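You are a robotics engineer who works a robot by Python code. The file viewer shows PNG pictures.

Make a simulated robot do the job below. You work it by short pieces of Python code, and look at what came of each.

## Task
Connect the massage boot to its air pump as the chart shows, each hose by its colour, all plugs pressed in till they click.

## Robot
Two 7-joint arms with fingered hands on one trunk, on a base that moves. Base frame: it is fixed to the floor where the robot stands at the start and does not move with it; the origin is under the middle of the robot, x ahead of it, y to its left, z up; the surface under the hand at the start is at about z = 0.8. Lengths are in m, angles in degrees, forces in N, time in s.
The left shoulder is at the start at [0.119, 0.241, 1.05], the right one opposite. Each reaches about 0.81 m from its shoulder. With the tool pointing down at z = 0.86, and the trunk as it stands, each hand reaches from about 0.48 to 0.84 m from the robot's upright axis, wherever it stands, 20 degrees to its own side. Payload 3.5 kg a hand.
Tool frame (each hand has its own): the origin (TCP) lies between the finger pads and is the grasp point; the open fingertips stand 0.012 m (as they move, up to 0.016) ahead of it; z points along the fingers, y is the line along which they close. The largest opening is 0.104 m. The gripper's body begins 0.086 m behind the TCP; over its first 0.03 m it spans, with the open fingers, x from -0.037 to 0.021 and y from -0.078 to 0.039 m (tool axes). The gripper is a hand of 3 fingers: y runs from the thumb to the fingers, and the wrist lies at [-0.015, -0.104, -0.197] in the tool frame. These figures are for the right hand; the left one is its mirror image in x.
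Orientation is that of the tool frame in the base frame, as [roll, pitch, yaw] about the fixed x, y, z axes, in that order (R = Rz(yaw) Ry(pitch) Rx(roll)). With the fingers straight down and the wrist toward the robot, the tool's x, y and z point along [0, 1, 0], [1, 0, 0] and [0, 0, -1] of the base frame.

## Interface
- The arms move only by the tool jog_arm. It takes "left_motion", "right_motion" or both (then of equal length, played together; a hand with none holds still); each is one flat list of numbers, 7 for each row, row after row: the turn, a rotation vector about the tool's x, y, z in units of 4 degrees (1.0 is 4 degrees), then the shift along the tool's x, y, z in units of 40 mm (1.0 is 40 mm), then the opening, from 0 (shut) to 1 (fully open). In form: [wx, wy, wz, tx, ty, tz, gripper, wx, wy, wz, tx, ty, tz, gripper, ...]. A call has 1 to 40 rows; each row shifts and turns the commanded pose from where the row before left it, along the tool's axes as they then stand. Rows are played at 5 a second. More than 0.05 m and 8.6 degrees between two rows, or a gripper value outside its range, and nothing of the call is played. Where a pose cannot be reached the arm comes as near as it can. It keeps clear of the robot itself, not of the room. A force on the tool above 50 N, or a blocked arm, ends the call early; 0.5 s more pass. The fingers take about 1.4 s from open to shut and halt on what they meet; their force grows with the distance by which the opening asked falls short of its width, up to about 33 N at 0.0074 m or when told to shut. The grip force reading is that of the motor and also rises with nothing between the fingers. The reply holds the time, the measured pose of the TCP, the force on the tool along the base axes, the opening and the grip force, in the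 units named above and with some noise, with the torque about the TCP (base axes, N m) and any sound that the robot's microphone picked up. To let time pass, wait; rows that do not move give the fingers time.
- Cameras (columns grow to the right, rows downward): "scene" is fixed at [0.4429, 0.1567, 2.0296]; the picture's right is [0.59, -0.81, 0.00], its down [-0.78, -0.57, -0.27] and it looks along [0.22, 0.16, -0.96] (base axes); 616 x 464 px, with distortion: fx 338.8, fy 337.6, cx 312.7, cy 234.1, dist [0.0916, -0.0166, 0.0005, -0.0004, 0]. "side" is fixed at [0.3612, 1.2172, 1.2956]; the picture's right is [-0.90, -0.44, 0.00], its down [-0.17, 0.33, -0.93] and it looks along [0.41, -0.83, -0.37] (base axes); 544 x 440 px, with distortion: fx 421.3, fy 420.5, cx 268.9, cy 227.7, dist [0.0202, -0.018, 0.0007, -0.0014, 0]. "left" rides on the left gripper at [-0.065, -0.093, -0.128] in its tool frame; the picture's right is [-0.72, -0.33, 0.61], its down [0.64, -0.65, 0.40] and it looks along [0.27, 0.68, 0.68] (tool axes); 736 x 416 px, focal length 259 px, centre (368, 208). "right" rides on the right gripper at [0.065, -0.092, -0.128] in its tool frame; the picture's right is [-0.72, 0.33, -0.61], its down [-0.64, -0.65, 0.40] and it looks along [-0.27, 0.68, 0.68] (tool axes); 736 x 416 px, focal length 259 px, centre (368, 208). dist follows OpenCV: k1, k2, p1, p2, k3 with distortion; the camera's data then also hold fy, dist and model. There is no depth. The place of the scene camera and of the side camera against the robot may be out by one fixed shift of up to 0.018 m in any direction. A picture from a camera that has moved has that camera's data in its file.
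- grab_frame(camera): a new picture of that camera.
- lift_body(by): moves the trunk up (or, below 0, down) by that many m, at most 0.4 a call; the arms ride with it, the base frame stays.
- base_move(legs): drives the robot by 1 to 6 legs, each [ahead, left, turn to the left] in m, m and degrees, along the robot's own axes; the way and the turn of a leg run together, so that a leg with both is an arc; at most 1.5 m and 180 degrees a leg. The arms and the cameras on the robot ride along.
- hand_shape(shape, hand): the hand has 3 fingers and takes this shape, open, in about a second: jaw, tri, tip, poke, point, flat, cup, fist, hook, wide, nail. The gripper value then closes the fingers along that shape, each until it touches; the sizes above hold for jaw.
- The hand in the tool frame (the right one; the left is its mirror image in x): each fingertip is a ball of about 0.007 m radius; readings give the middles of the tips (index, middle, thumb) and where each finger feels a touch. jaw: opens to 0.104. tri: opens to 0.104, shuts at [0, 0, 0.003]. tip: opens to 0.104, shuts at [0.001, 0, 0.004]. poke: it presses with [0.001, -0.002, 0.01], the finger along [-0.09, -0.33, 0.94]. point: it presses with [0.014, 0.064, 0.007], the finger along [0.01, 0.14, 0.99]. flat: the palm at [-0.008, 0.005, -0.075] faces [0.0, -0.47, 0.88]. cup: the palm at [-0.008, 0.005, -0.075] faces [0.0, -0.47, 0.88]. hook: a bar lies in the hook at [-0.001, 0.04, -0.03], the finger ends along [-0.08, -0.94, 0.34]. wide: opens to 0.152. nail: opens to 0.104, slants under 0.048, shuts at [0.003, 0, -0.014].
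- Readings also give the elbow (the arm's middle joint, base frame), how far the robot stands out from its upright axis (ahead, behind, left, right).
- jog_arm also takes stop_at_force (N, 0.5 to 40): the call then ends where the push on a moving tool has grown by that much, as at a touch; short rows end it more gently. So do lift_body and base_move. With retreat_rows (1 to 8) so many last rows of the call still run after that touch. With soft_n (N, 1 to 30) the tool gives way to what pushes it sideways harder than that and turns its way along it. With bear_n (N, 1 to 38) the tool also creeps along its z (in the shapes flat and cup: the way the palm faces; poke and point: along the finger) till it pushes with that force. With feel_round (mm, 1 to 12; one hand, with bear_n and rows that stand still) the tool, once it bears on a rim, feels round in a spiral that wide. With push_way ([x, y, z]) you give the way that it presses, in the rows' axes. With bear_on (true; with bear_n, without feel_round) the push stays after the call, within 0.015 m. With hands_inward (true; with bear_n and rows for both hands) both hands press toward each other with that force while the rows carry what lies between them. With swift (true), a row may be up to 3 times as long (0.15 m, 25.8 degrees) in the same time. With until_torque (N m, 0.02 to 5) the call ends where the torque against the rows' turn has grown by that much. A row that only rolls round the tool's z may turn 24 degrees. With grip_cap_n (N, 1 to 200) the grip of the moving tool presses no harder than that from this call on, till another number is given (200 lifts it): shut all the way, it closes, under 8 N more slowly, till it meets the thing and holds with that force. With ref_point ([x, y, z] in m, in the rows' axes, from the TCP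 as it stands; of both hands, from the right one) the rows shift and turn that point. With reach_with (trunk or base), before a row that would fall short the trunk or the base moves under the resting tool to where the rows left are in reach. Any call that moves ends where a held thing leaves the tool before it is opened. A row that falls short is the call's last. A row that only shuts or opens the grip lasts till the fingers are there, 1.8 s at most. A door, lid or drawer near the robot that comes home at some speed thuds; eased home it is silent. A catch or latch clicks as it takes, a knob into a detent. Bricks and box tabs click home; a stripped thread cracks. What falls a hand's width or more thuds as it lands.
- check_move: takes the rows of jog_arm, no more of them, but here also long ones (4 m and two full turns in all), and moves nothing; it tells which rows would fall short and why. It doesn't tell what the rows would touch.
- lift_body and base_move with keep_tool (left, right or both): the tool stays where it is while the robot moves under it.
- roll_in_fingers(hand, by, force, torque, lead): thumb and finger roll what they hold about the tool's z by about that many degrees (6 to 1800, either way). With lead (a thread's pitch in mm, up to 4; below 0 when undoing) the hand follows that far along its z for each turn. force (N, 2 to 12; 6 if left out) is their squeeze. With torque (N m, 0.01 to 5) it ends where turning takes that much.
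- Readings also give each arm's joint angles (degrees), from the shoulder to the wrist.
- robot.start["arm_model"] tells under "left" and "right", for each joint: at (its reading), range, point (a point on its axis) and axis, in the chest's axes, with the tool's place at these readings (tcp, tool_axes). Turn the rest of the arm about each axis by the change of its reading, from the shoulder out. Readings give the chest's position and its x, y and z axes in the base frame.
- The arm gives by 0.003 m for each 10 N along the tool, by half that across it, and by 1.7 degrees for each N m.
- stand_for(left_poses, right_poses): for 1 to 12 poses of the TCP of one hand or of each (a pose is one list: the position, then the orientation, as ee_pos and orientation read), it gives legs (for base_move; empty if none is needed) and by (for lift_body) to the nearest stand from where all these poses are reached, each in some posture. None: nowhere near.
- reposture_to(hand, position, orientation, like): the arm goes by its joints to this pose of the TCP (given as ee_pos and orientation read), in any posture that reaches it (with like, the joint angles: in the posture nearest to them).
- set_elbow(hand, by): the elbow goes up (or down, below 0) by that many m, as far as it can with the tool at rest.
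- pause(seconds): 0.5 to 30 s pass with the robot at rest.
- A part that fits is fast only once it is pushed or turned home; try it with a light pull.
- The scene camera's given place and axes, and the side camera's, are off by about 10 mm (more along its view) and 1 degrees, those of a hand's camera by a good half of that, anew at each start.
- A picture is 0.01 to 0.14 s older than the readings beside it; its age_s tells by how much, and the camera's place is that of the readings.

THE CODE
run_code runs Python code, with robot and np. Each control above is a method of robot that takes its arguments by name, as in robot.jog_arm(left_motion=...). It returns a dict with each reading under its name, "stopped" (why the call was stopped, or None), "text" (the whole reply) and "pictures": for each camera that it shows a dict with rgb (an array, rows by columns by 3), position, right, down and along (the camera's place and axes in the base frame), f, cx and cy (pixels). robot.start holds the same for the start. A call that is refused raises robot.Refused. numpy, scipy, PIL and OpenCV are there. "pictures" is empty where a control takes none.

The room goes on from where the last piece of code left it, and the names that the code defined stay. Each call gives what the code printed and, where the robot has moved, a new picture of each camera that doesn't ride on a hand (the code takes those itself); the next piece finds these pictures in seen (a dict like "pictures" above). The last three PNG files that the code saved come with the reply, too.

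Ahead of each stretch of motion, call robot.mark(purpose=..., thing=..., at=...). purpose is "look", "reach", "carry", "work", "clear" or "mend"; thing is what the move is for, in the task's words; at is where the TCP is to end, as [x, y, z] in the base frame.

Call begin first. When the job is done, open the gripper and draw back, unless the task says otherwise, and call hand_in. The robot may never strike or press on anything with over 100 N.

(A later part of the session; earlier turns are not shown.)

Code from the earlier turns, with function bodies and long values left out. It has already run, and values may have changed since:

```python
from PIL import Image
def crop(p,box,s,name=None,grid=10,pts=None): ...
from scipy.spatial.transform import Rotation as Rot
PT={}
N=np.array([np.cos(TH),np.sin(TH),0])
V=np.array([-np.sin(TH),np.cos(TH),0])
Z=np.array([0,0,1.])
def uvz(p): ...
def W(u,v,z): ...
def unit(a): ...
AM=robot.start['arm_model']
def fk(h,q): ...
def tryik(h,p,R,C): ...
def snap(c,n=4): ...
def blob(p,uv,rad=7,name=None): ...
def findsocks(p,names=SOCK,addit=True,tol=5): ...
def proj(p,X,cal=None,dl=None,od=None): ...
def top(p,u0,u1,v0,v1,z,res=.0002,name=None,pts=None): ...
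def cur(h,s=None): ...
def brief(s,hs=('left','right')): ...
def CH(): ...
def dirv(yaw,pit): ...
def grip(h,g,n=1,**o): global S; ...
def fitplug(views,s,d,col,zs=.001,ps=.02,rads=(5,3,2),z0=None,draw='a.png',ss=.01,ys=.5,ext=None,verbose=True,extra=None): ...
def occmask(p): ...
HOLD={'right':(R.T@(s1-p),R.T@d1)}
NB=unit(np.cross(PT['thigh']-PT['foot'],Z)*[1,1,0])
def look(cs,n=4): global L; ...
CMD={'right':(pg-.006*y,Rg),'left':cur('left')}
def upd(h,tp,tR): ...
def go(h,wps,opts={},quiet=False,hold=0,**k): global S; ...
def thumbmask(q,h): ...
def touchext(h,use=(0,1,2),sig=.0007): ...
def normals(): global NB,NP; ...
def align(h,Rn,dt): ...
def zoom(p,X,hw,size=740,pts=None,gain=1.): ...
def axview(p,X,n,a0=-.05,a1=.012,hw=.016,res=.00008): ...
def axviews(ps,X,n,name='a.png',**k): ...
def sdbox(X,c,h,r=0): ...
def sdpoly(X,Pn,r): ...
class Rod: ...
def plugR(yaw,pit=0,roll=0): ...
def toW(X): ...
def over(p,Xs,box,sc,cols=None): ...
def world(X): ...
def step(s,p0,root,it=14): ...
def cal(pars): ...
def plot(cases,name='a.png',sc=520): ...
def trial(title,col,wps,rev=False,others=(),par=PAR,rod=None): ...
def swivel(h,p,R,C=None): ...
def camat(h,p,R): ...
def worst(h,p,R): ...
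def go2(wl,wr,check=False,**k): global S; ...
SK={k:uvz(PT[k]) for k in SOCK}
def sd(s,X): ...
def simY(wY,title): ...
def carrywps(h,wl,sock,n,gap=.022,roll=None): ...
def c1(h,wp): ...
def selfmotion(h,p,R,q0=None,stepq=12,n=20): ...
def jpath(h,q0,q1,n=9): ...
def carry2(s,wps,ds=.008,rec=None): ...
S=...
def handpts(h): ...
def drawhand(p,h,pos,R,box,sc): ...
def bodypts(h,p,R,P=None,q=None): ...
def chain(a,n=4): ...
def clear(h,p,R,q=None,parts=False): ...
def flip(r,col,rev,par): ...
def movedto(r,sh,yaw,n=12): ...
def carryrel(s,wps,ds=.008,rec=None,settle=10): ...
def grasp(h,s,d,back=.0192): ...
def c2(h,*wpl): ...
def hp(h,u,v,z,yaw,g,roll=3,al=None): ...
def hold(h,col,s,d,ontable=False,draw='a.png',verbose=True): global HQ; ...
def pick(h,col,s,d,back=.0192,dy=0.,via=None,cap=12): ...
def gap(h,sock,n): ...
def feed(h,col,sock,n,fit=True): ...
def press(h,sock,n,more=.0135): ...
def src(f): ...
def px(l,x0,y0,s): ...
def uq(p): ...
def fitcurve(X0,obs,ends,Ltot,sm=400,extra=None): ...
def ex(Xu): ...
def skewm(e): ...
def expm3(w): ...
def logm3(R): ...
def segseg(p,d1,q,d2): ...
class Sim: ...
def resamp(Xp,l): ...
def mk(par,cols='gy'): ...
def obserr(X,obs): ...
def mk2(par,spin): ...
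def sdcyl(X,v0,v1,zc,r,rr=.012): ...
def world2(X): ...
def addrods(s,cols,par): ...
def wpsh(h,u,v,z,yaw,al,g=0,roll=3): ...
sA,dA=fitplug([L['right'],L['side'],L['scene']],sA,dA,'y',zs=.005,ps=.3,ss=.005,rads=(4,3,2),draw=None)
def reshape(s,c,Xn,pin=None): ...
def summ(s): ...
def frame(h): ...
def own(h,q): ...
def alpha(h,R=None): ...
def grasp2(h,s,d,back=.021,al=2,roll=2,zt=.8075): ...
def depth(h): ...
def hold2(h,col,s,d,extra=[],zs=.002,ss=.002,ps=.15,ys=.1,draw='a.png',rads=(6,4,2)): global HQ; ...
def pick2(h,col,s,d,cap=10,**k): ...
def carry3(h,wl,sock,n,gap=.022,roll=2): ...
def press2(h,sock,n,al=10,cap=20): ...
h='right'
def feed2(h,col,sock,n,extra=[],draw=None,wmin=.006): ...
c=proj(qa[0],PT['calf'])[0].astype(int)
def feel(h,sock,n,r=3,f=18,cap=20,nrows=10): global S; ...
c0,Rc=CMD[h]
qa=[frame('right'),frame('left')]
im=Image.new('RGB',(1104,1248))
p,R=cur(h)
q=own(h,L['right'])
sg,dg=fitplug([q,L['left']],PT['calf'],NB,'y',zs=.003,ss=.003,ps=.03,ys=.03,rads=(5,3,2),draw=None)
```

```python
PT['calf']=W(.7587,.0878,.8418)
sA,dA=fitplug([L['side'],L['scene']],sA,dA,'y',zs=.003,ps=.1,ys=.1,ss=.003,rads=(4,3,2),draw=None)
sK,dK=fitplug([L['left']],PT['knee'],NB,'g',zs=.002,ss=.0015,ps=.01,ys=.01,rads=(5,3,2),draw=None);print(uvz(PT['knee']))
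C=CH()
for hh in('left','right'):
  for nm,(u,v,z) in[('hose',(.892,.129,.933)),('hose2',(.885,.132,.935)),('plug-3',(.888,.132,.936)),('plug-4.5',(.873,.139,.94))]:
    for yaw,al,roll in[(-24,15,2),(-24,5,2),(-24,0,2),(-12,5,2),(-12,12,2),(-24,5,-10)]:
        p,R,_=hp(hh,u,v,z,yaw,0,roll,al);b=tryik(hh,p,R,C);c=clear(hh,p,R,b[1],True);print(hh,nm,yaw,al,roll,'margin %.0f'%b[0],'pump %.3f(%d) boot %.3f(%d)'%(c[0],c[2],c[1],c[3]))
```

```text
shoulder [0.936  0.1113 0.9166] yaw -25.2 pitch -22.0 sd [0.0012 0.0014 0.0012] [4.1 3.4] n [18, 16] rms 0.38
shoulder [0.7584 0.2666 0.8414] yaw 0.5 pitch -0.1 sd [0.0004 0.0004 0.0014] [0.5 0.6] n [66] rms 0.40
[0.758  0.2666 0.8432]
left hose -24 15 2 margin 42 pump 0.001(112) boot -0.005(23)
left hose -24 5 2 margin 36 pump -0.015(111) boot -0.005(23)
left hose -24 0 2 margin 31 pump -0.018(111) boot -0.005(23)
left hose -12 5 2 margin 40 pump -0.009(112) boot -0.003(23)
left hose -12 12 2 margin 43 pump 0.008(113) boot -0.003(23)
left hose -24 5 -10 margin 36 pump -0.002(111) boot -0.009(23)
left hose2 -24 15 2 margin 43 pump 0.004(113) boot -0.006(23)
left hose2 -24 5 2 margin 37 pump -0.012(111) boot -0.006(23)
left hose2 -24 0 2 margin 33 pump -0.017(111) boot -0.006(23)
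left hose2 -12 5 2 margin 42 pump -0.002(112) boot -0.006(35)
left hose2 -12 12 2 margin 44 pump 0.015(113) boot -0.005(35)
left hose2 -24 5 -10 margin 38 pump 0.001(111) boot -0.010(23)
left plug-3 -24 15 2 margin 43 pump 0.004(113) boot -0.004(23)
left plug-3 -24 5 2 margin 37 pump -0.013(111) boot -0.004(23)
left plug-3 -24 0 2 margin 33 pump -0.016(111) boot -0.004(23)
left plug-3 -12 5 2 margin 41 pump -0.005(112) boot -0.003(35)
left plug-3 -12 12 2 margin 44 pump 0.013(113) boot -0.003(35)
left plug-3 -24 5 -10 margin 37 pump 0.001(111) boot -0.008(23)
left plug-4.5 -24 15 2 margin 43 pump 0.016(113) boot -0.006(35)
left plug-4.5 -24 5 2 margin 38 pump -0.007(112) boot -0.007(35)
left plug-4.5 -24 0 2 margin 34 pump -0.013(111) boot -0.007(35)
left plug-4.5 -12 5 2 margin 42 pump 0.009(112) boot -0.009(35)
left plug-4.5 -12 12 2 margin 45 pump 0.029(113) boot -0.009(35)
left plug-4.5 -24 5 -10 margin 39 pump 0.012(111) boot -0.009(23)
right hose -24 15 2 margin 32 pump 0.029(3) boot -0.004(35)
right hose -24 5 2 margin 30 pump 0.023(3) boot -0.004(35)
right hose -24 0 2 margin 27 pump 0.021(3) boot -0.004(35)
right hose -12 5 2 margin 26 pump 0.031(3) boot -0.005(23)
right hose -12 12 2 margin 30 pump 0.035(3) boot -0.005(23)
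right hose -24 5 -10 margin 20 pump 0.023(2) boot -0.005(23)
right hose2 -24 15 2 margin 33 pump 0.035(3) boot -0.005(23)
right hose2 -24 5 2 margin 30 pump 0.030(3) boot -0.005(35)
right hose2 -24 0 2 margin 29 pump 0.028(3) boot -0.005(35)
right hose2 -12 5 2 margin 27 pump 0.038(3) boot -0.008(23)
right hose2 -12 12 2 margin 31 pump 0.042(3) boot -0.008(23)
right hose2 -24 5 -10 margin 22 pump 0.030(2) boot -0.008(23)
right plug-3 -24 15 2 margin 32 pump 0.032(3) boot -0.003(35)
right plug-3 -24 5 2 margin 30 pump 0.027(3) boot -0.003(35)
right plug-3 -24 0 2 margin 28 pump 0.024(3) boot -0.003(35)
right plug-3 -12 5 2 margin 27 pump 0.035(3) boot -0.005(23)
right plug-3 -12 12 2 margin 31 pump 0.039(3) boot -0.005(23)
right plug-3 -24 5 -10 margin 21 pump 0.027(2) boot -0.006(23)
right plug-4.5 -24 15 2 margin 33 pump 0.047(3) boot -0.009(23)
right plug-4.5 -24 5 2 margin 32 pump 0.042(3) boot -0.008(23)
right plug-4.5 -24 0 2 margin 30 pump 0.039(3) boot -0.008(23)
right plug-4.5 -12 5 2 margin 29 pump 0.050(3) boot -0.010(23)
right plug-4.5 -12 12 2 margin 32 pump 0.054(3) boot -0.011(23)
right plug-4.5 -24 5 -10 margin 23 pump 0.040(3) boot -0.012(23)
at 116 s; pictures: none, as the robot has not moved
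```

```python
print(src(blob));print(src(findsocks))
for k in('thigh','knee','foot'):
    a=uq(PT[k]);PT[k]=W(a[0],a[1],.842)
h='right'
wA=[hp(h,.728,.088,.885,6,.3,2,10),hp(h,.78,.105,.975,-5,.3,2,8),hp(h,.885,.131,.975,-22,.25,2,3)]
w2=[hp(h,.892,.129,.933,-24,.2,2,0)]
for sock in('p2','p3','p1'):
  for al in(10,14):
    w3=[hp(h,.88,SK[sock][1],1.0,-5,0,2,al),hp(h,SK[sock][0]-.013,SK[sock][1],SK[sock][2],5,0,2,al)]
    print(sock,al,end=' ');c2(h,wA,w2,w3)
C=CH()
for u,v,z,yaw,al in[(.80,.28,1.05,0,12),(.80,.30,1.05,10,12),(.82,.30,1.08,10,12),(.82,.30,1.08,25,12),(.80,.28,1.0,20,25),(.84,.30,1.06,30,20),(.82,.28,1.0,-20,12),(.86,.29,1.0,-30,25)]:
    p,R,_=hp('left',u,v,z,yaw,0,al=al);q=camat('left',p,R);d=PT['p2']-q['position'];b=tryik('left',p,R,C);print(u,v,z,yaw,al,proj(q,np.array([PT['p2'],PT['p2']-.04*N,PT['p3'],PT['p1']])).round().tolist(),np.linalg.norm(d).round(3),uvz(unit(d)).round(2),round(b[0]),round(clear('left',p,R,b[1])[0],3))
```

```text
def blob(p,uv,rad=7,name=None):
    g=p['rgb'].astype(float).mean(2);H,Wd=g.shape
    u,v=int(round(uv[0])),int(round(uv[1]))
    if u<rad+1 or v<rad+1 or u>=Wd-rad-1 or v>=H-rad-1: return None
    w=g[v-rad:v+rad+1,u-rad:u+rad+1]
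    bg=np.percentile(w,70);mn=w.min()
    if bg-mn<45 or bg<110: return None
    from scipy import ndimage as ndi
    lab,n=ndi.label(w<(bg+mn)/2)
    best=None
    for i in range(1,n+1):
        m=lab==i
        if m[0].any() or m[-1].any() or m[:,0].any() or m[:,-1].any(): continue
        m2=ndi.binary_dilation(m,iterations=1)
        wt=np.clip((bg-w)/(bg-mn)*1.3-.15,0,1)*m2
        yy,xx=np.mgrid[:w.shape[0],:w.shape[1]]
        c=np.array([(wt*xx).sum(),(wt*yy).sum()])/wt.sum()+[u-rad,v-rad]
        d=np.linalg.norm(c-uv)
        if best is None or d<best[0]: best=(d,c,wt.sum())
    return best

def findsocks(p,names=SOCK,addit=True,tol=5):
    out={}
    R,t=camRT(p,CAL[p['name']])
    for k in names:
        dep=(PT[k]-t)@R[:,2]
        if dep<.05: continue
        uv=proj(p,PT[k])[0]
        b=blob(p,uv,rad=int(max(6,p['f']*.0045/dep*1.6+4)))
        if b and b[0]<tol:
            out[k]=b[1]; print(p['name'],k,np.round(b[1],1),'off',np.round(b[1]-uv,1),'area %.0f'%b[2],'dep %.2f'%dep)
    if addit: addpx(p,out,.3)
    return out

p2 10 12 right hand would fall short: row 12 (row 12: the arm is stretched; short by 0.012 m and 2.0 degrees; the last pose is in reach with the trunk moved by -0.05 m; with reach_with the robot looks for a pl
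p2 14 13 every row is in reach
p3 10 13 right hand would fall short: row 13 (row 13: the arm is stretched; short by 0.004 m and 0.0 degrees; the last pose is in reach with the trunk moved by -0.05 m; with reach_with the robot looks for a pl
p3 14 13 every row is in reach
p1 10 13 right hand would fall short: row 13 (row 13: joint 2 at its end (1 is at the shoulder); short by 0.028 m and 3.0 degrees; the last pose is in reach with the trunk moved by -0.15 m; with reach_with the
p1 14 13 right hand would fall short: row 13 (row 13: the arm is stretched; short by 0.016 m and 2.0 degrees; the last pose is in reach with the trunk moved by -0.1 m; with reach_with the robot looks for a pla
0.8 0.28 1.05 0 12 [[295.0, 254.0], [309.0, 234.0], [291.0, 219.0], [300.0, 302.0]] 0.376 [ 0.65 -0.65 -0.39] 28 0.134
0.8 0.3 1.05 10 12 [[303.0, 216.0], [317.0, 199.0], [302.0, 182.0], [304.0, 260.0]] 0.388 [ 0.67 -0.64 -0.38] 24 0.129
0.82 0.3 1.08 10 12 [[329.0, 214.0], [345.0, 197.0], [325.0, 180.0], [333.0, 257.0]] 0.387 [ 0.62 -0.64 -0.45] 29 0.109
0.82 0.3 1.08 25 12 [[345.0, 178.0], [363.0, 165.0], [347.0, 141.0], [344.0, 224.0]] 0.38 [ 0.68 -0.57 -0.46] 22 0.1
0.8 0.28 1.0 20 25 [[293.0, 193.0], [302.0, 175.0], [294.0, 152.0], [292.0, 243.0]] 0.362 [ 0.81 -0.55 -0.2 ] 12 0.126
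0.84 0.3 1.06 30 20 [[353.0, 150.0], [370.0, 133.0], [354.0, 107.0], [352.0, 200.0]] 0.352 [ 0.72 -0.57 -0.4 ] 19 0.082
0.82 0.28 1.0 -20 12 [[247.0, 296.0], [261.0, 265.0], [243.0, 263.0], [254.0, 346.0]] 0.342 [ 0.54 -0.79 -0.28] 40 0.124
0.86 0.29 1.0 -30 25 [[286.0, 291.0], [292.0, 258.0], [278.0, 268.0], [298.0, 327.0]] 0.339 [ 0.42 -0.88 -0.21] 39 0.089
at 116 s; pictures: scene, side
```

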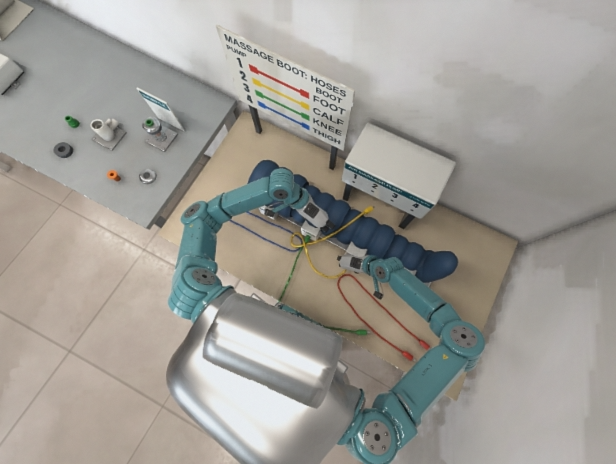

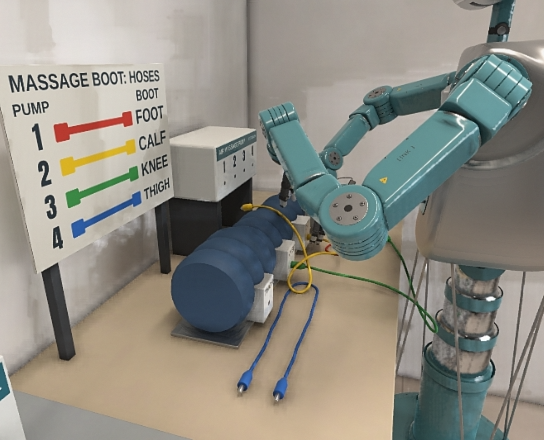

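```python
C=CH();print(uvz(C[0]+C[1]@np.array(AM['right']['point'][1])),uvz(C[0]+C[1]@np.array(AM['left']['point'][1])))
for sock,hh in(('p2','right'),('p3','right'),('p1','right'),('p4','left')):
  for al,roll,yaw in[(10,2,0),(10,15,0),(10,25,0),(10,25,8),(12,35,0),(12,35,8)]:
    p,R,_=hp(hh,SK[sock][0]-.013,SK[sock][1],SK[sock][2],yaw*(1 if hh=='right' else -1),0,roll,al);b=tryik(hh,p,R,C);c=clear(hh,p-.01*N,R,b[1],True)
    print(sock,al,roll,yaw,'margin %.0f'%b[0],b[1].round(),'wrist dist %.3f'%np.linalg.norm(b[2][5]-b[2][1]),'pump %.3f(%d) boot %.3f'%(c[0],c[2],c[1]))
for sock in('p2','p3'):
  for roll in(15,25):
    w3=[hp(h,.88,SK[sock][1],1.0,-5,0,roll,10),hp(h,SK[sock][0]-.008,SK[sock][1],SK[sock][2],8,0,roll,10)]
    print(sock,roll,end=' ');c2(h,wA,w2,w3)
```

```text
[ 0.3486 -0.1023  1.2512] [0.4169 0.3738 1.2513]
p2 10 2 0 margin -5 [ 89. -18. -65.   7. 100. -70. -86.] wrist dist 0.582 pump 0.003(7) boot 0.076
p2 10 15 0 margin 9 [ 84. -12. -53.  11. 101. -70. -91.] wrist dist 0.583 pump 0.003(7) boot 0.081
p2 10 25 0 margin 9 [ 84.  -8. -85.  11. -35.  67.  80.] wrist dist 0.583 pump -0.000(76) boot 0.080
p2 10 25 8 margin -28 [ 85. -12. -96.   2. -22.  78.  74.] wrist dist 0.580 pump -0.012(77) boot 0.081
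p2 12 35 0 margin 9 [ 81.  -6. -84.  11. -24.  68.  73.] wrist dist 0.583 pump 0.002(75) boot 0.077
p2 12 35 8 margin -27 [ 83.   1. -96.  25. -12.  67.  71.] wrist dist 0.582 pump -0.016(75) boot 0.078
p3 10 2 0 margin 23 [ 90.  -0. -87.  27. -58.  67.  98.] wrist dist 0.577 pump 0.003(7) boot 0.087
p3 10 15 0 margin 24 [ 87.   3. -86.  26. -45.  67.  88.] wrist dist 0.578 pump 0.003(7) boot 0.086
p3 10 25 0 margin 12 [ 79.  -2. -39.  14. 100. -77. -99.] wrist dist 0.583 pump -0.001(76) boot 0.083
p3 10 25 8 margin -24 [ 85.   6. -91.  27. -28.  73.  77.] wrist dist 0.582 pump -0.012(77) boot 0.084
p3 12 35 0 margin 9 [ 81.   1. -84.  11. -23.  74.  71.] wrist dist 0.583 pump 0.002(75) boot 0.080
p3 12 35 8 margin -28 [ 83.   6. -95.  22. -13.  75.  69.] wrist dist 0.581 pump -0.017(75) boot 0.078
p1 10 2 0 margin -26 [ 84. -14. -71.  28.  97. -63. -68.] wrist dist 0.582 pump 0.004(7) boot 0.072
p1 10 15 0 margin -18 [ 86. -12. -88.  22. -46.  57.  96.] wrist dist 0.581 pump 0.004(7) boot 0.071
p1 10 25 0 margin -17 [ 84. -18. -86.   5. -34.  64.  82.] wrist dist 0.578 pump -0.000(76) boot 0.068
p1 10 25 8 margin -38 [  85.  -19. -100.    3.  -18.   72.   77.] wrist dist 0.580 pump -0.011(77) boot 0.070
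p1 12 35 0 margin -11 [ 80.  -7. -85.  23. -25.  55.  77.] wrist dist 0.581 pump 0.002(75) boot 0.065
p1 12 35 8 margin -32 [ 70.  -8. -44.  30. 107. -66. -94.] wrist dist 0.583 pump -0.016(75) boot 0.067
p4 10 2 0 margin 16 [ 83.  -7. -61.  31.  82. -62. -57.] wrist dist 0.574 pump 0.003(7) boot 0.092
p4 10 15 0 margin 24 [ 75.   1. -56.  44.  88. -56. -59.] wrist dist 0.560 pump 0.003(7) boot 0.087
p4 10 25 0 margin 27 [ 69.   4. -50.  47.  94. -52. -66.] wrist dist 0.554 pump -0.002(112) boot 0.084
p4 10 25 8 margin 20 [ 75.  -3. -46.  28. 101. -62. -84.] wrist dist 0.577 pump -0.014(111) boot 0.085
p4 12 35 0 margin 28 [ 62.   5. -43.  51.  99. -49. -75.] wrist dist 0.548 pump -0.012(114) boot 0.081
p4 12 35 8 margin 22 [ 69.  -1. -38.  32. 103. -61. -91.] wrist dist 0.573 pump -0.032(114) boot 0.082
p2 15 13 right hand would fall short: row 13 (row 13: the arm is stretched; short by 0.019 m and 3.0 degrees; the last pose is in reach with the trunk moved by -0.1 m; with reach_with the robot looks for a pla
p2 25 14 right hand would fall short: row 14 (row 14: the arm is stretched; short by 0.022 m and 3.0 degrees; the last pose is in reach with the trunk moved by -0.1 m; with reach_with the robot looks for a pla
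p3 15 13 right hand would fall short: row 13 (row 13: the arm is stretched; short by 0.016 m and 2.0 degrees; the last pose is in reach with the trunk moved by -0.1 m; with reach_with the robot looks for a pla
p3 25 14 right hand would fall short: row 14 (row 14: the arm is stretched; short by 0.021 m and 3.0 degrees; the last pose is in reach with the trunk moved by -0.1 m; with reach_with the robot looks for a pla
at 116 s; pictures: scene, side
```

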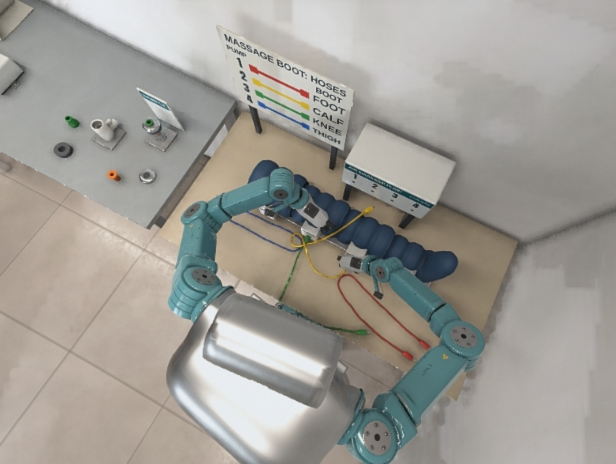

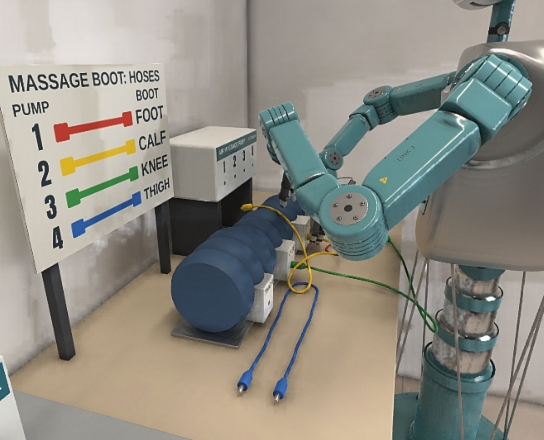

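```python
st=robot.start;print(st['chest position'],st['chest axes'],st.get('robot x, y, heading'))
def chestat(du,dv,dh,dz=0):
    x,y,hd=S['robot x, y, heading'];B=np.array([x,y,0]);Rz=lambda a:Rot.from_euler('z',a,degrees=True).as_matrix()
    c=Rz(-hd)@(C[0]-B);A=Rz(-hd)@C[1];c0=np.array(st['chest position']);A0=np.array(st['chest axes']).T;f=-dz/.2
    c=c+f*(c0-c);A=A@expm3(f*logm3(A.T@A0));return B+du*N+dv*V+Rz(hd+dh)@c,Rz(hd+dh)@A
def gp(hh,u,v,yaw,al=2,roll=2,z=.8115):
    d=dirv(np.radians(yaw),0);p,R,_=hp(hh,u,v,z,yaw,0,roll,al);return hh,p-.021*d,R
def ip(hh,k,yaw=0,al=10): return (hh,)+hp(hh,SK[k][0]-.013,SK[k][1],SK[k][2],yaw,0,2,al)[:2]
TS={'p2':ip('right','p2',8),'gB':gp('right',.558,-.076,-66),'gBup':gp('right',.58,-.07,-55,z=.84),'p3':ip('right','p3',8),'rA':gp('right',.617,-.28,-99),'p1':ip('right','p1',5),'rB':gp('right',.558,-.245,-90),'foot':ip('right','foot'),
    'bA':gp('left',.737,.65,90),'p4':ip('left','p4',-5),'bB':gp('left',.678,.65,90),'thigh':ip('left','thigh')}
def score(Cc):
    o=[]
    for k,(hh,p,R) in TS.items():
        sh=Cc[0]+Cc[1]@np.array(AM[hh]['point'][1]);w=p+R@(np.array([-.015,-.104,-.197])*([-1,1,1] if hh=='left' else 1));o.append('%s %.3f'%(k,np.linalg.norm(w-sh)))
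    return ' '.join(o)
for a in[(0,0,0,0),(0,0,8,0),(0,0,12,0),(0,0,12,.03),(.01,0,12,.03),(.02,.05,12,.03),(.03,.08,8,.03),(.04,0,4,.03),(.03,0,-4,.0)]:
    Cc=chestat(*a);print(a,uvz(Cc[0]+Cc[1]@np.array(AM['right']['point'][1])),score(Cc))
for q4 in(10,20,30,135,140,144):
    q=np.array([30,30,0,q4,0,0,0.]);P_=fk('right',q)[2];print(q4,np.linalg.norm(P_[5]-P_[1]).round(3))
```

```text
[0.0989, -0.0004, 1.0564] [[0.9606, 0.0, -0.2779], [0.0, 1.0, 0.0], [0.2779, 0.0, 0.9606]] [0.001, 0.0033, 0.1]
(0, 0, 0, 0) [ 0.3486 -0.1023  1.2512] p2 0.603 gB 0.267 gBup 0.256 p3 0.593 rA 0.329 p1 0.615 rB 0.295 foot 0.447 bA 0.417 p4 0.582 bB 0.391 thigh 0.418
(0, 0, 8, 0) [ 0.3829 -0.0975  1.2512] p2 0.568 gB 0.256 gBup 0.240 p3 0.558 rA 0.316 p1 0.581 rB 0.288 foot 0.419 bA 0.428 p4 0.616 bB 0.398 thigh 0.438
(0, 0, 12, 0) [ 0.3998 -0.0933  1.2512] p2 0.551 gB 0.252 gBup 0.234 p3 0.541 rA 0.312 p1 0.564 rB 0.286 foot 0.407 bA 0.436 p4 0.632 bB 0.404 thigh 0.450
(0, 0, 12, 0.03) [ 0.3899 -0.0942  1.2813] p2 0.564 gB 0.283 gBup 0.266 p3 0.554 rA 0.339 p1 0.577 rB 0.314 foot 0.431 bA 0.460 p4 0.643 bB 0.428 thigh 0.473
(0.01, 0, 12, 0.03) [ 0.3999 -0.0942  1.2813] p2 0.554 gB 0.281 gBup 0.262 p3 0.544 rA 0.335 p1 0.567 rB 0.312 foot 0.423 bA 0.454 p4 0.634 bB 0.423 thigh 0.466
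(0.02, 0.05, 12, 0.03) [ 0.4099 -0.0442  1.2813] p2 0.536 gB 0.287 gBup 0.270 p3 0.533 rA 0.358 p1 0.543 rB 0.336 foot 0.431 bA 0.423 p4 0.650 bB 0.391 thigh 0.442
(0.03, 0.08, 8, 0.03) [ 0.403  -0.0178  1.2813] p2 0.541 gB 0.295 gBup 0.280 p3 0.540 rA 0.376 p1 0.544 rB 0.352 foot 0.447 bA 0.395 p4 0.642 bB 0.365 thigh 0.414
(0.04, 0, 4, 0.03) [ 0.396  -0.1001  1.2813] p2 0.559 gB 0.282 gBup 0.263 p3 0.549 rA 0.334 p1 0.573 rB 0.310 foot 0.425 bA 0.425 p4 0.576 bB 0.401 thigh 0.422
(0.03, 0, -4, 0.0) [ 0.3613 -0.103   1.2512] p2 0.590 gB 0.262 gBup 0.250 p3 0.580 rA 0.323 p1 0.603 rB 0.291 foot 0.436 bA 0.400 p4 0.539 bB 0.380 thigh 0.389
10 0.583
20 0.581
30 0.575
135 0.276
140 0.253
144 0.235
at 116 s; pictures: none, as the robot has not moved
```

```python
def worstC(hh,p,R,Cc):
    sh=Cc[0]+Cc[1]@np.array(AM[hh]['point'][1]);b=tryik(hh,p,R,Cc);e=b[2][3];w=b[2][5];a=unit(w-sh);c=sh+a*((e-sh)@a);r=np.linalg.norm(e-c)
    return round(b[0]),round(c@V-r*np.sqrt(1-(a@V)**2),3)
TS['yh']=('right',)+hp('right',.892,.129,.933,-24,0,2,0)[:2]
TS['gBup']=gp('right',.62,-.085,-50,z=.845);TS['rAup']=gp('right',.66,-.25,-70,z=.88);TS['rBup']=gp('right',.62,-.23,-60,z=.85)
for a in[(0,.08,10,0),(0,.08,13,0),(-.005,.1,13,0)]:
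    Cc=chestat(*a);print(a,uvz(Cc[0]+Cc[1]@np.array(AM['right']['point'][1])),score(Cc));print('   ',{k:worstC(*TS[k],Cc) for k in TS if TS[k][0]=='right'})
print(robot.stand_for(right_poses=[list(map(float,list(TS[k][1])+list(Rot.from_matrix(TS[k][2]).as_euler('xyz',degrees=True)))) for k in('p2','gB','p3','rA','p1','rB','foot')]))
```

```text
(0, 0.08, 10, 0) [ 0.3914 -0.0155  1.2512] p2 0.548 gB 0.270 gBup 0.284 p3 0.549 rA 0.360 p1 0.551 rB 0.332 foot 0.441 bA 0.391 p4 0.664 bB 0.356 thigh 0.420 yh 0.487 rAup 0.353 rBup 0.355
    {'p2': (45, np.float64(-0.095)), 'gB': (8, np.float64(-0.312)), 'gBup': (11, np.float64(-0.317)), 'p3': (45, np.float64(-0.131)), 'rA': (29, np.float64(-0.319)), 'p1': (37, np.float64(-0.053)), 'rB': (22, np.float64(-0.318)), 'foot': (51, np.float64(-0.288)), 'yh': (57, np.float64(-0.156)), 'rAup': (27, np.float64(-0.316)), 'rBup': (28, np.float64(-0.317))}
(0, 0.08, 13, 0) [ 0.4039 -0.0121  1.2512] p2 0.536 gB 0.269 gBup 0.280 p3 0.536 rA 0.358 p1 0.539 rB 0.333 foot 0.433 bA 0.398 p4 0.675 bB 0.362 thigh 0.430 yh 0.475 rAup 0.350 rBup 0.353
    {'p2': (52, np.float64(-0.11)), 'gB': (7, np.float64(-0.31)), 'gBup': (10, np.float64(-0.314)), 'p3': (47, np.float64(-0.145)), 'rA': (28, np.float64(-0.315)), 'p1': (44, np.float64(-0.068)), 'rB': (22, np.float64(-0.314)), 'foot': (49, np.float64(-0.289)), 'yh': (62, np.float64(-0.163)), 'rAup': (26, np.float64(-0.311)), 'rBup': (27, np.float64(-0.312))}
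(-0.005, 0.1, 13, 0) [0.3989 0.0079 1.2512] p2 0.540 gB 0.278 gBup 0.292 p3 0.543 rA 0.373 p1 0.540 rB 0.347 foot 0.446 bA 0.393 p4 0.690 bB 0.356 thigh 0.431 yh 0.479 rAup 0.368 rBup 0.370
    {'p2': (50, np.float64(-0.095)), 'gB': (9, np.float64(-0.292)), 'gBup': (13, np.float64(-0.295)), 'p3': (45, np.float64(-0.127)), 'rA': (32, np.float64(-0.295)), 'p1': (46, np.float64(-0.057)), 'rB': (26, np.float64(-0.294)), 'foot': (52, np.float64(-0.27)), 'yh': (63, np.float64(-0.151)), 'rAup': (31, np.float64(-0.292)), 'rBup': (31, np.float64(-0.292))}
{'stopped': None, 'text': 'legs: [[0.0, 0.075, 0.0], [0.0, 0.0, 30.0]]\nby: 0.0', 'legs': [[0.0, 0.075, 0.0], [0.0, 0.0, 30.0]], 'by': 0.0, 'pictures': {}}
at 116 s; pictures: scene, side
```

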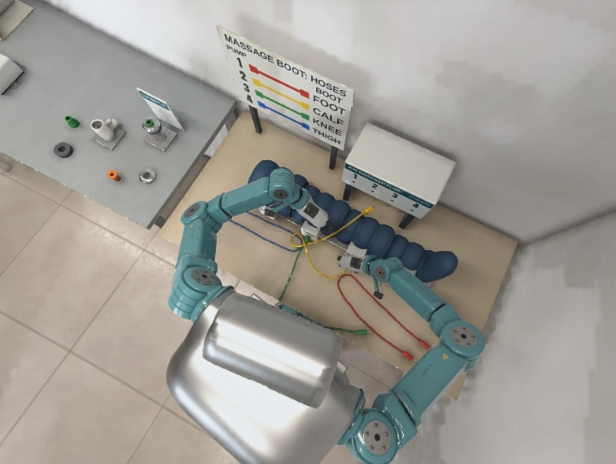

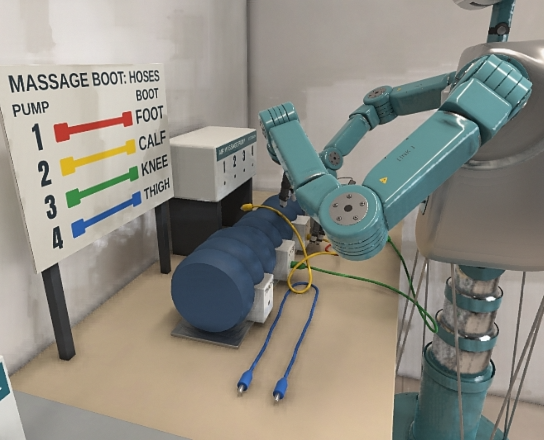

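```python
h='right'
wA=[hp(h,.729,.088,.885,9,.3,2,11),hp(h,.745,.055,.95,-4,.28,2,9),hp(h,.815,-.04,.992,-28,.22,2,4)]
c1(h,wA)
robot.mark(purpose='clear',thing='yellow hose plug in CALF',at=[float(x) for x in wA[-1][0]])
grip(h,.28)
go(h,wA)
robot.mark(purpose='reach',thing='yellow hose, free end',at=[float(x) for x in W(.84,.137,.992)])
S=robot.base_move(legs=[[-.013,.089,10.]]);brief(S);print(S['robot x, y, heading'],uvz(np.array(S['robot x, y, heading'])*[1,1,0]))
for hh in('left','right'): CMD[hh]=cur(hh)
look(['scene','side','left','right'])
for c in L: findsocks(L[c],addit=False)
top(L['scene'],.42,1.02,-.35,.72,.85,res=.001,name='a.png')
crop(L['side'],(200,150,460,350),4.4,'b.png',grid=20)
im=Image.new('RGB',(1104,1248));im.paste(Image.fromarray(L['left']['rgb']).resize((1104,624),Image.BICUBIC),(0,0));im.paste(Image.fromarray(L['right']['rgb']).resize((1104,624),Image.BICUBIC),(0,624));im.save('c.png')
```

```text
10 every row is in reach
t 117.7 stopped None
right uvz [0.7351 0.0902 0.8394] rpy [178.5, 11.1, -160.2] F(uvz) [-0.7  0.2 -0.4] w 0.0273 gf 0.1 
   tips [[0.0059, 0.0205, 0.0036], [-0.0108, 0.022, 0.0046], [0.0002, -0.0225, 0.003]] q [82.1, 22.3, -114.4, 90.6, 106.4, -26.9, -62.1] elbow [ 0.6151 -0.2338  1.1738]
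  > left_mean force: [0.12, 0.05, -0.09]
  > right_mean force: [-0.54, -0.24, 0.02]
  > right joints allow a turn about the tool's z of: [10.0, -110.0]
t 120.2 stopped None
right uvz [ 0.8159 -0.04    0.9927] rpy [177.8, 3.9, 160.2] F(uvz) [-0.8  0.   0.3] w 0.0223 gf 0.1 
   tips [[0.0066, 0.0194, 0.004], [-0.0115, 0.0194, 0.0043], [-0.0003, -0.0193, 0.0026]] q [106.6, 40.3, -118.2, 98.7, 108.7, -30.0, -25.2] elbow [ 0.5686 -0.3118  1.2863]
  > right joints allow a turn about the tool's z of: [0.0, -150.0]
   err [ 0.0009 -0.      0.0007] [0.22 0.03 0.  ]
t 121.6 stopped None
left uvz [0.7488 0.4044 0.996 ] rpy [176.6, -12.1, 11.1] F(uvz) [-0.6  0.3  0.6] w 0.032 gf 0.0 
   tips [[-0.0062, 0.0231, 0.0038], [0.011, 0.0233, 0.0037], [0.0001, -0.024, 0.0026]] q [39.0, 41.5, -28.8, 115.8, 78.7, -81.3, -46.0] elbow [0.513  0.6688 1.0708]
right uvz [0.8324 0.1365 0.9916] rpy [177.9, 4.0, 170.3] F(uvz) [-0.4  0.2  0.4] w 0.0223 gf 0.1 
   tips [[0.0059, 0.0184, 0.0037], [-0.0115, 0.0194, 0.0043], [0.0011, -0.0188, 0.0033]] q [106.6, 40.3, -118.2, 98.6, 108.7, -30.0, -25.3] elbow [ 0.6352 -0.1733  1.2859]
[0.2876, 0.2755, 10.4] [0.3246 0.2308 0.    ]
scene p1 [353.1 181.5] off [0.1 0.2] area 2 dep 1.13
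scene p2 [372.2 190.9] off [0.1 0.4] area 2 dep 1.12
scene p3 [391.5 200.1] off [-0.   0.1] area 2 dep 1.11
scene p4 [411.8 209.9] off [0.4 0.4] area 2 dep 1.10
side p1 [224.3 182.6] off [0.1 0. ] area 5 dep 1.06
side p2 [234.6 175.8] off [ 0.1 -0. ] area 5 dep 1.13
side p3 [243.8 169.8] off [0.1 0.1] area 4 dep 1.19
side p4 [252.  164.4] off [0.  0.1] area 3 dep 1.25
side thigh [268.6 302.3] off [ 0.1 -0.2] area 6 dep 0.86
left thigh [521.1 350.7] off [0.7 2.2] area 44 dep 0.21
left calf [385.1 141. ] off [-1.6 -0.9] area 2 dep 0.47
left foot [363. 104.] off [ 0.6 -0.3] area 1 dep 0.60
right p2 [481.6 305.5] off [0.4 0.5] area 97 dep 0.22
at 122 s; pictures: scene, side, a.png, b.png, c.png
```

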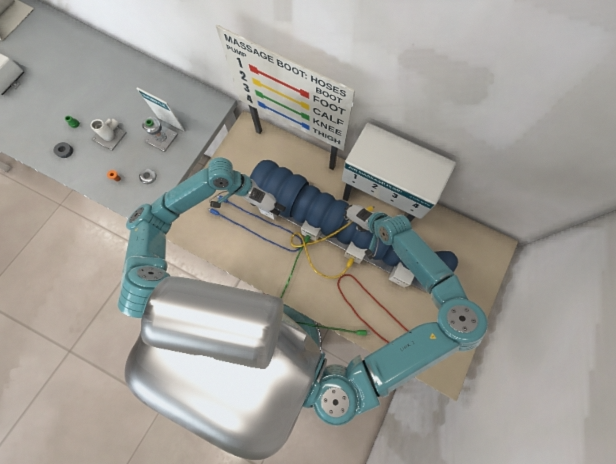

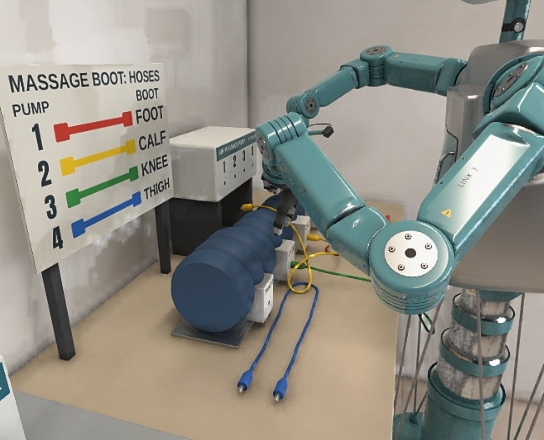

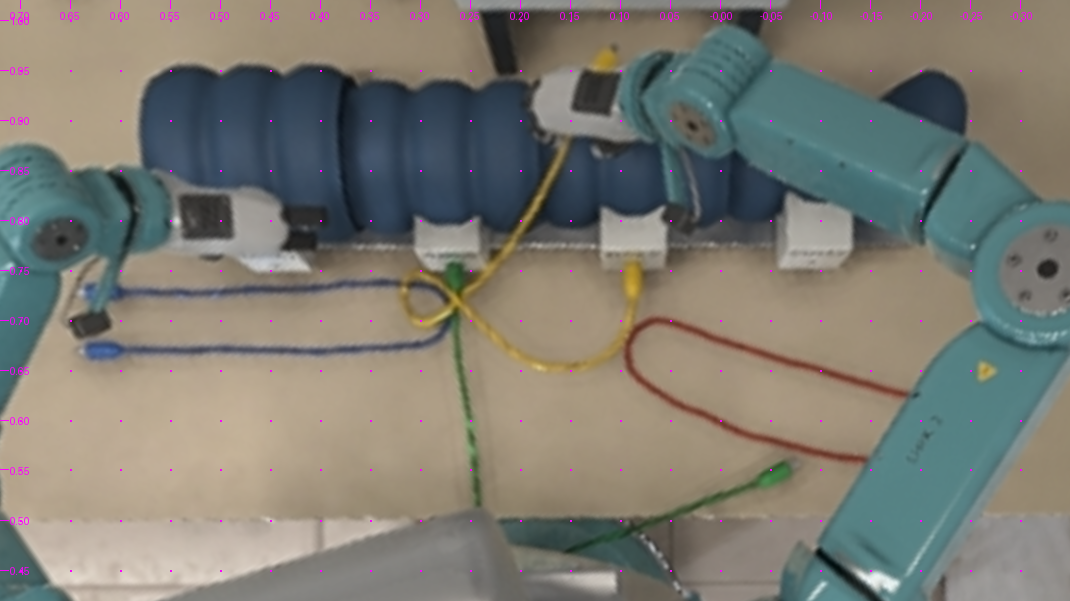

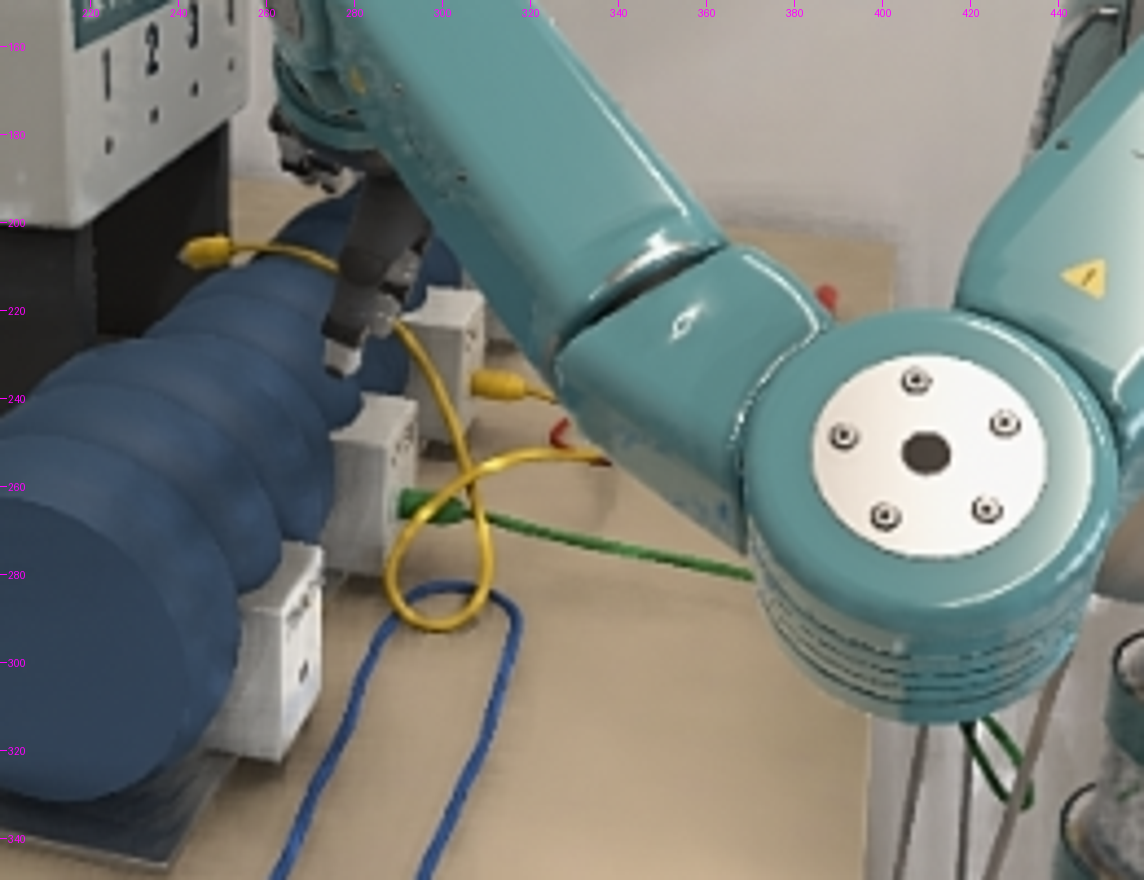

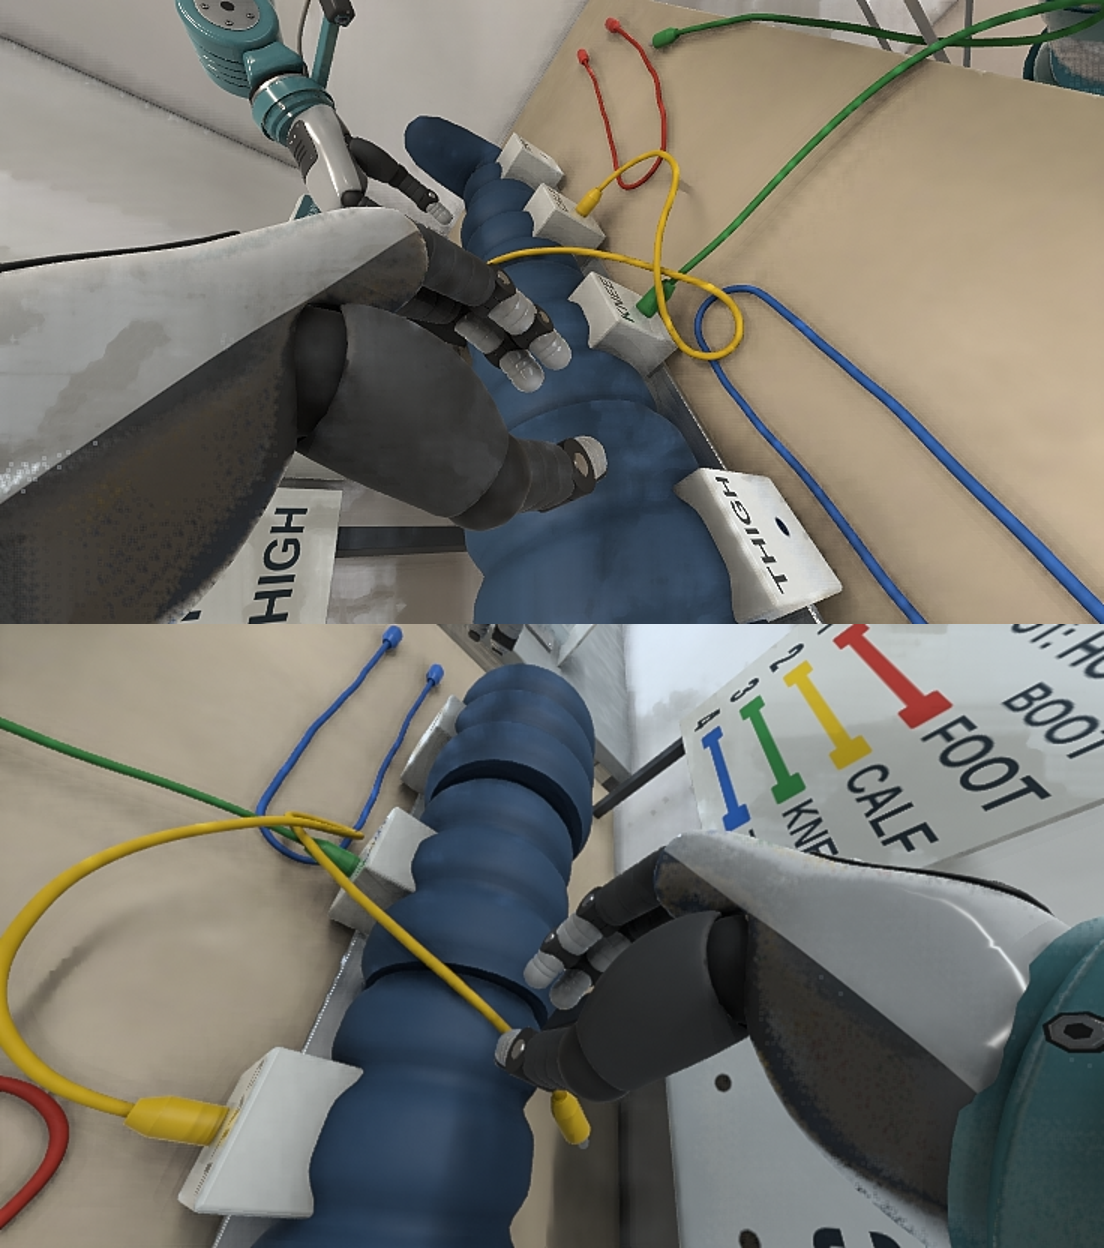

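```python
q=L['right'];q2=dict(q);occmask(q2);q['occ']=q2['occ']&(np.arange(416)[:,None]<318)
sA,dA=fitplug([q,L['side']],sA,dA,'y',zs=.003,ps=.1,ys=.1,ss=.003,rads=(5,3,2),draw='a.png')
def bootpts(v,uc,zc,r): return np.array([W(uc+r*np.cos(t),v,zc+r*np.sin(t)) for t in np.arange(-.6,3.7,.12)])
B_=np.vstack([bootpts(v,.857,.869,.064) for v in(.15,.085,.03)]+[bootpts(.176,.857,.875,.068)])
crop(q,(190,200,450,416),4.5,'b.png',grid=0,pts=proj(q,B_))
crop(L['side'],(225,185,325,265),10,'c.png',grid=0,pts=proj(L['side'],B_))
```

```text
shoulder [0.9369 0.1105 0.917 ] yaw -26.5 pitch -18.3 sd [0.0007 0.0004 0.0007] [2.1 1.4] n [50, 18] rms 0.28
at 122 s; pictures: a.png, b.png, c.png
```

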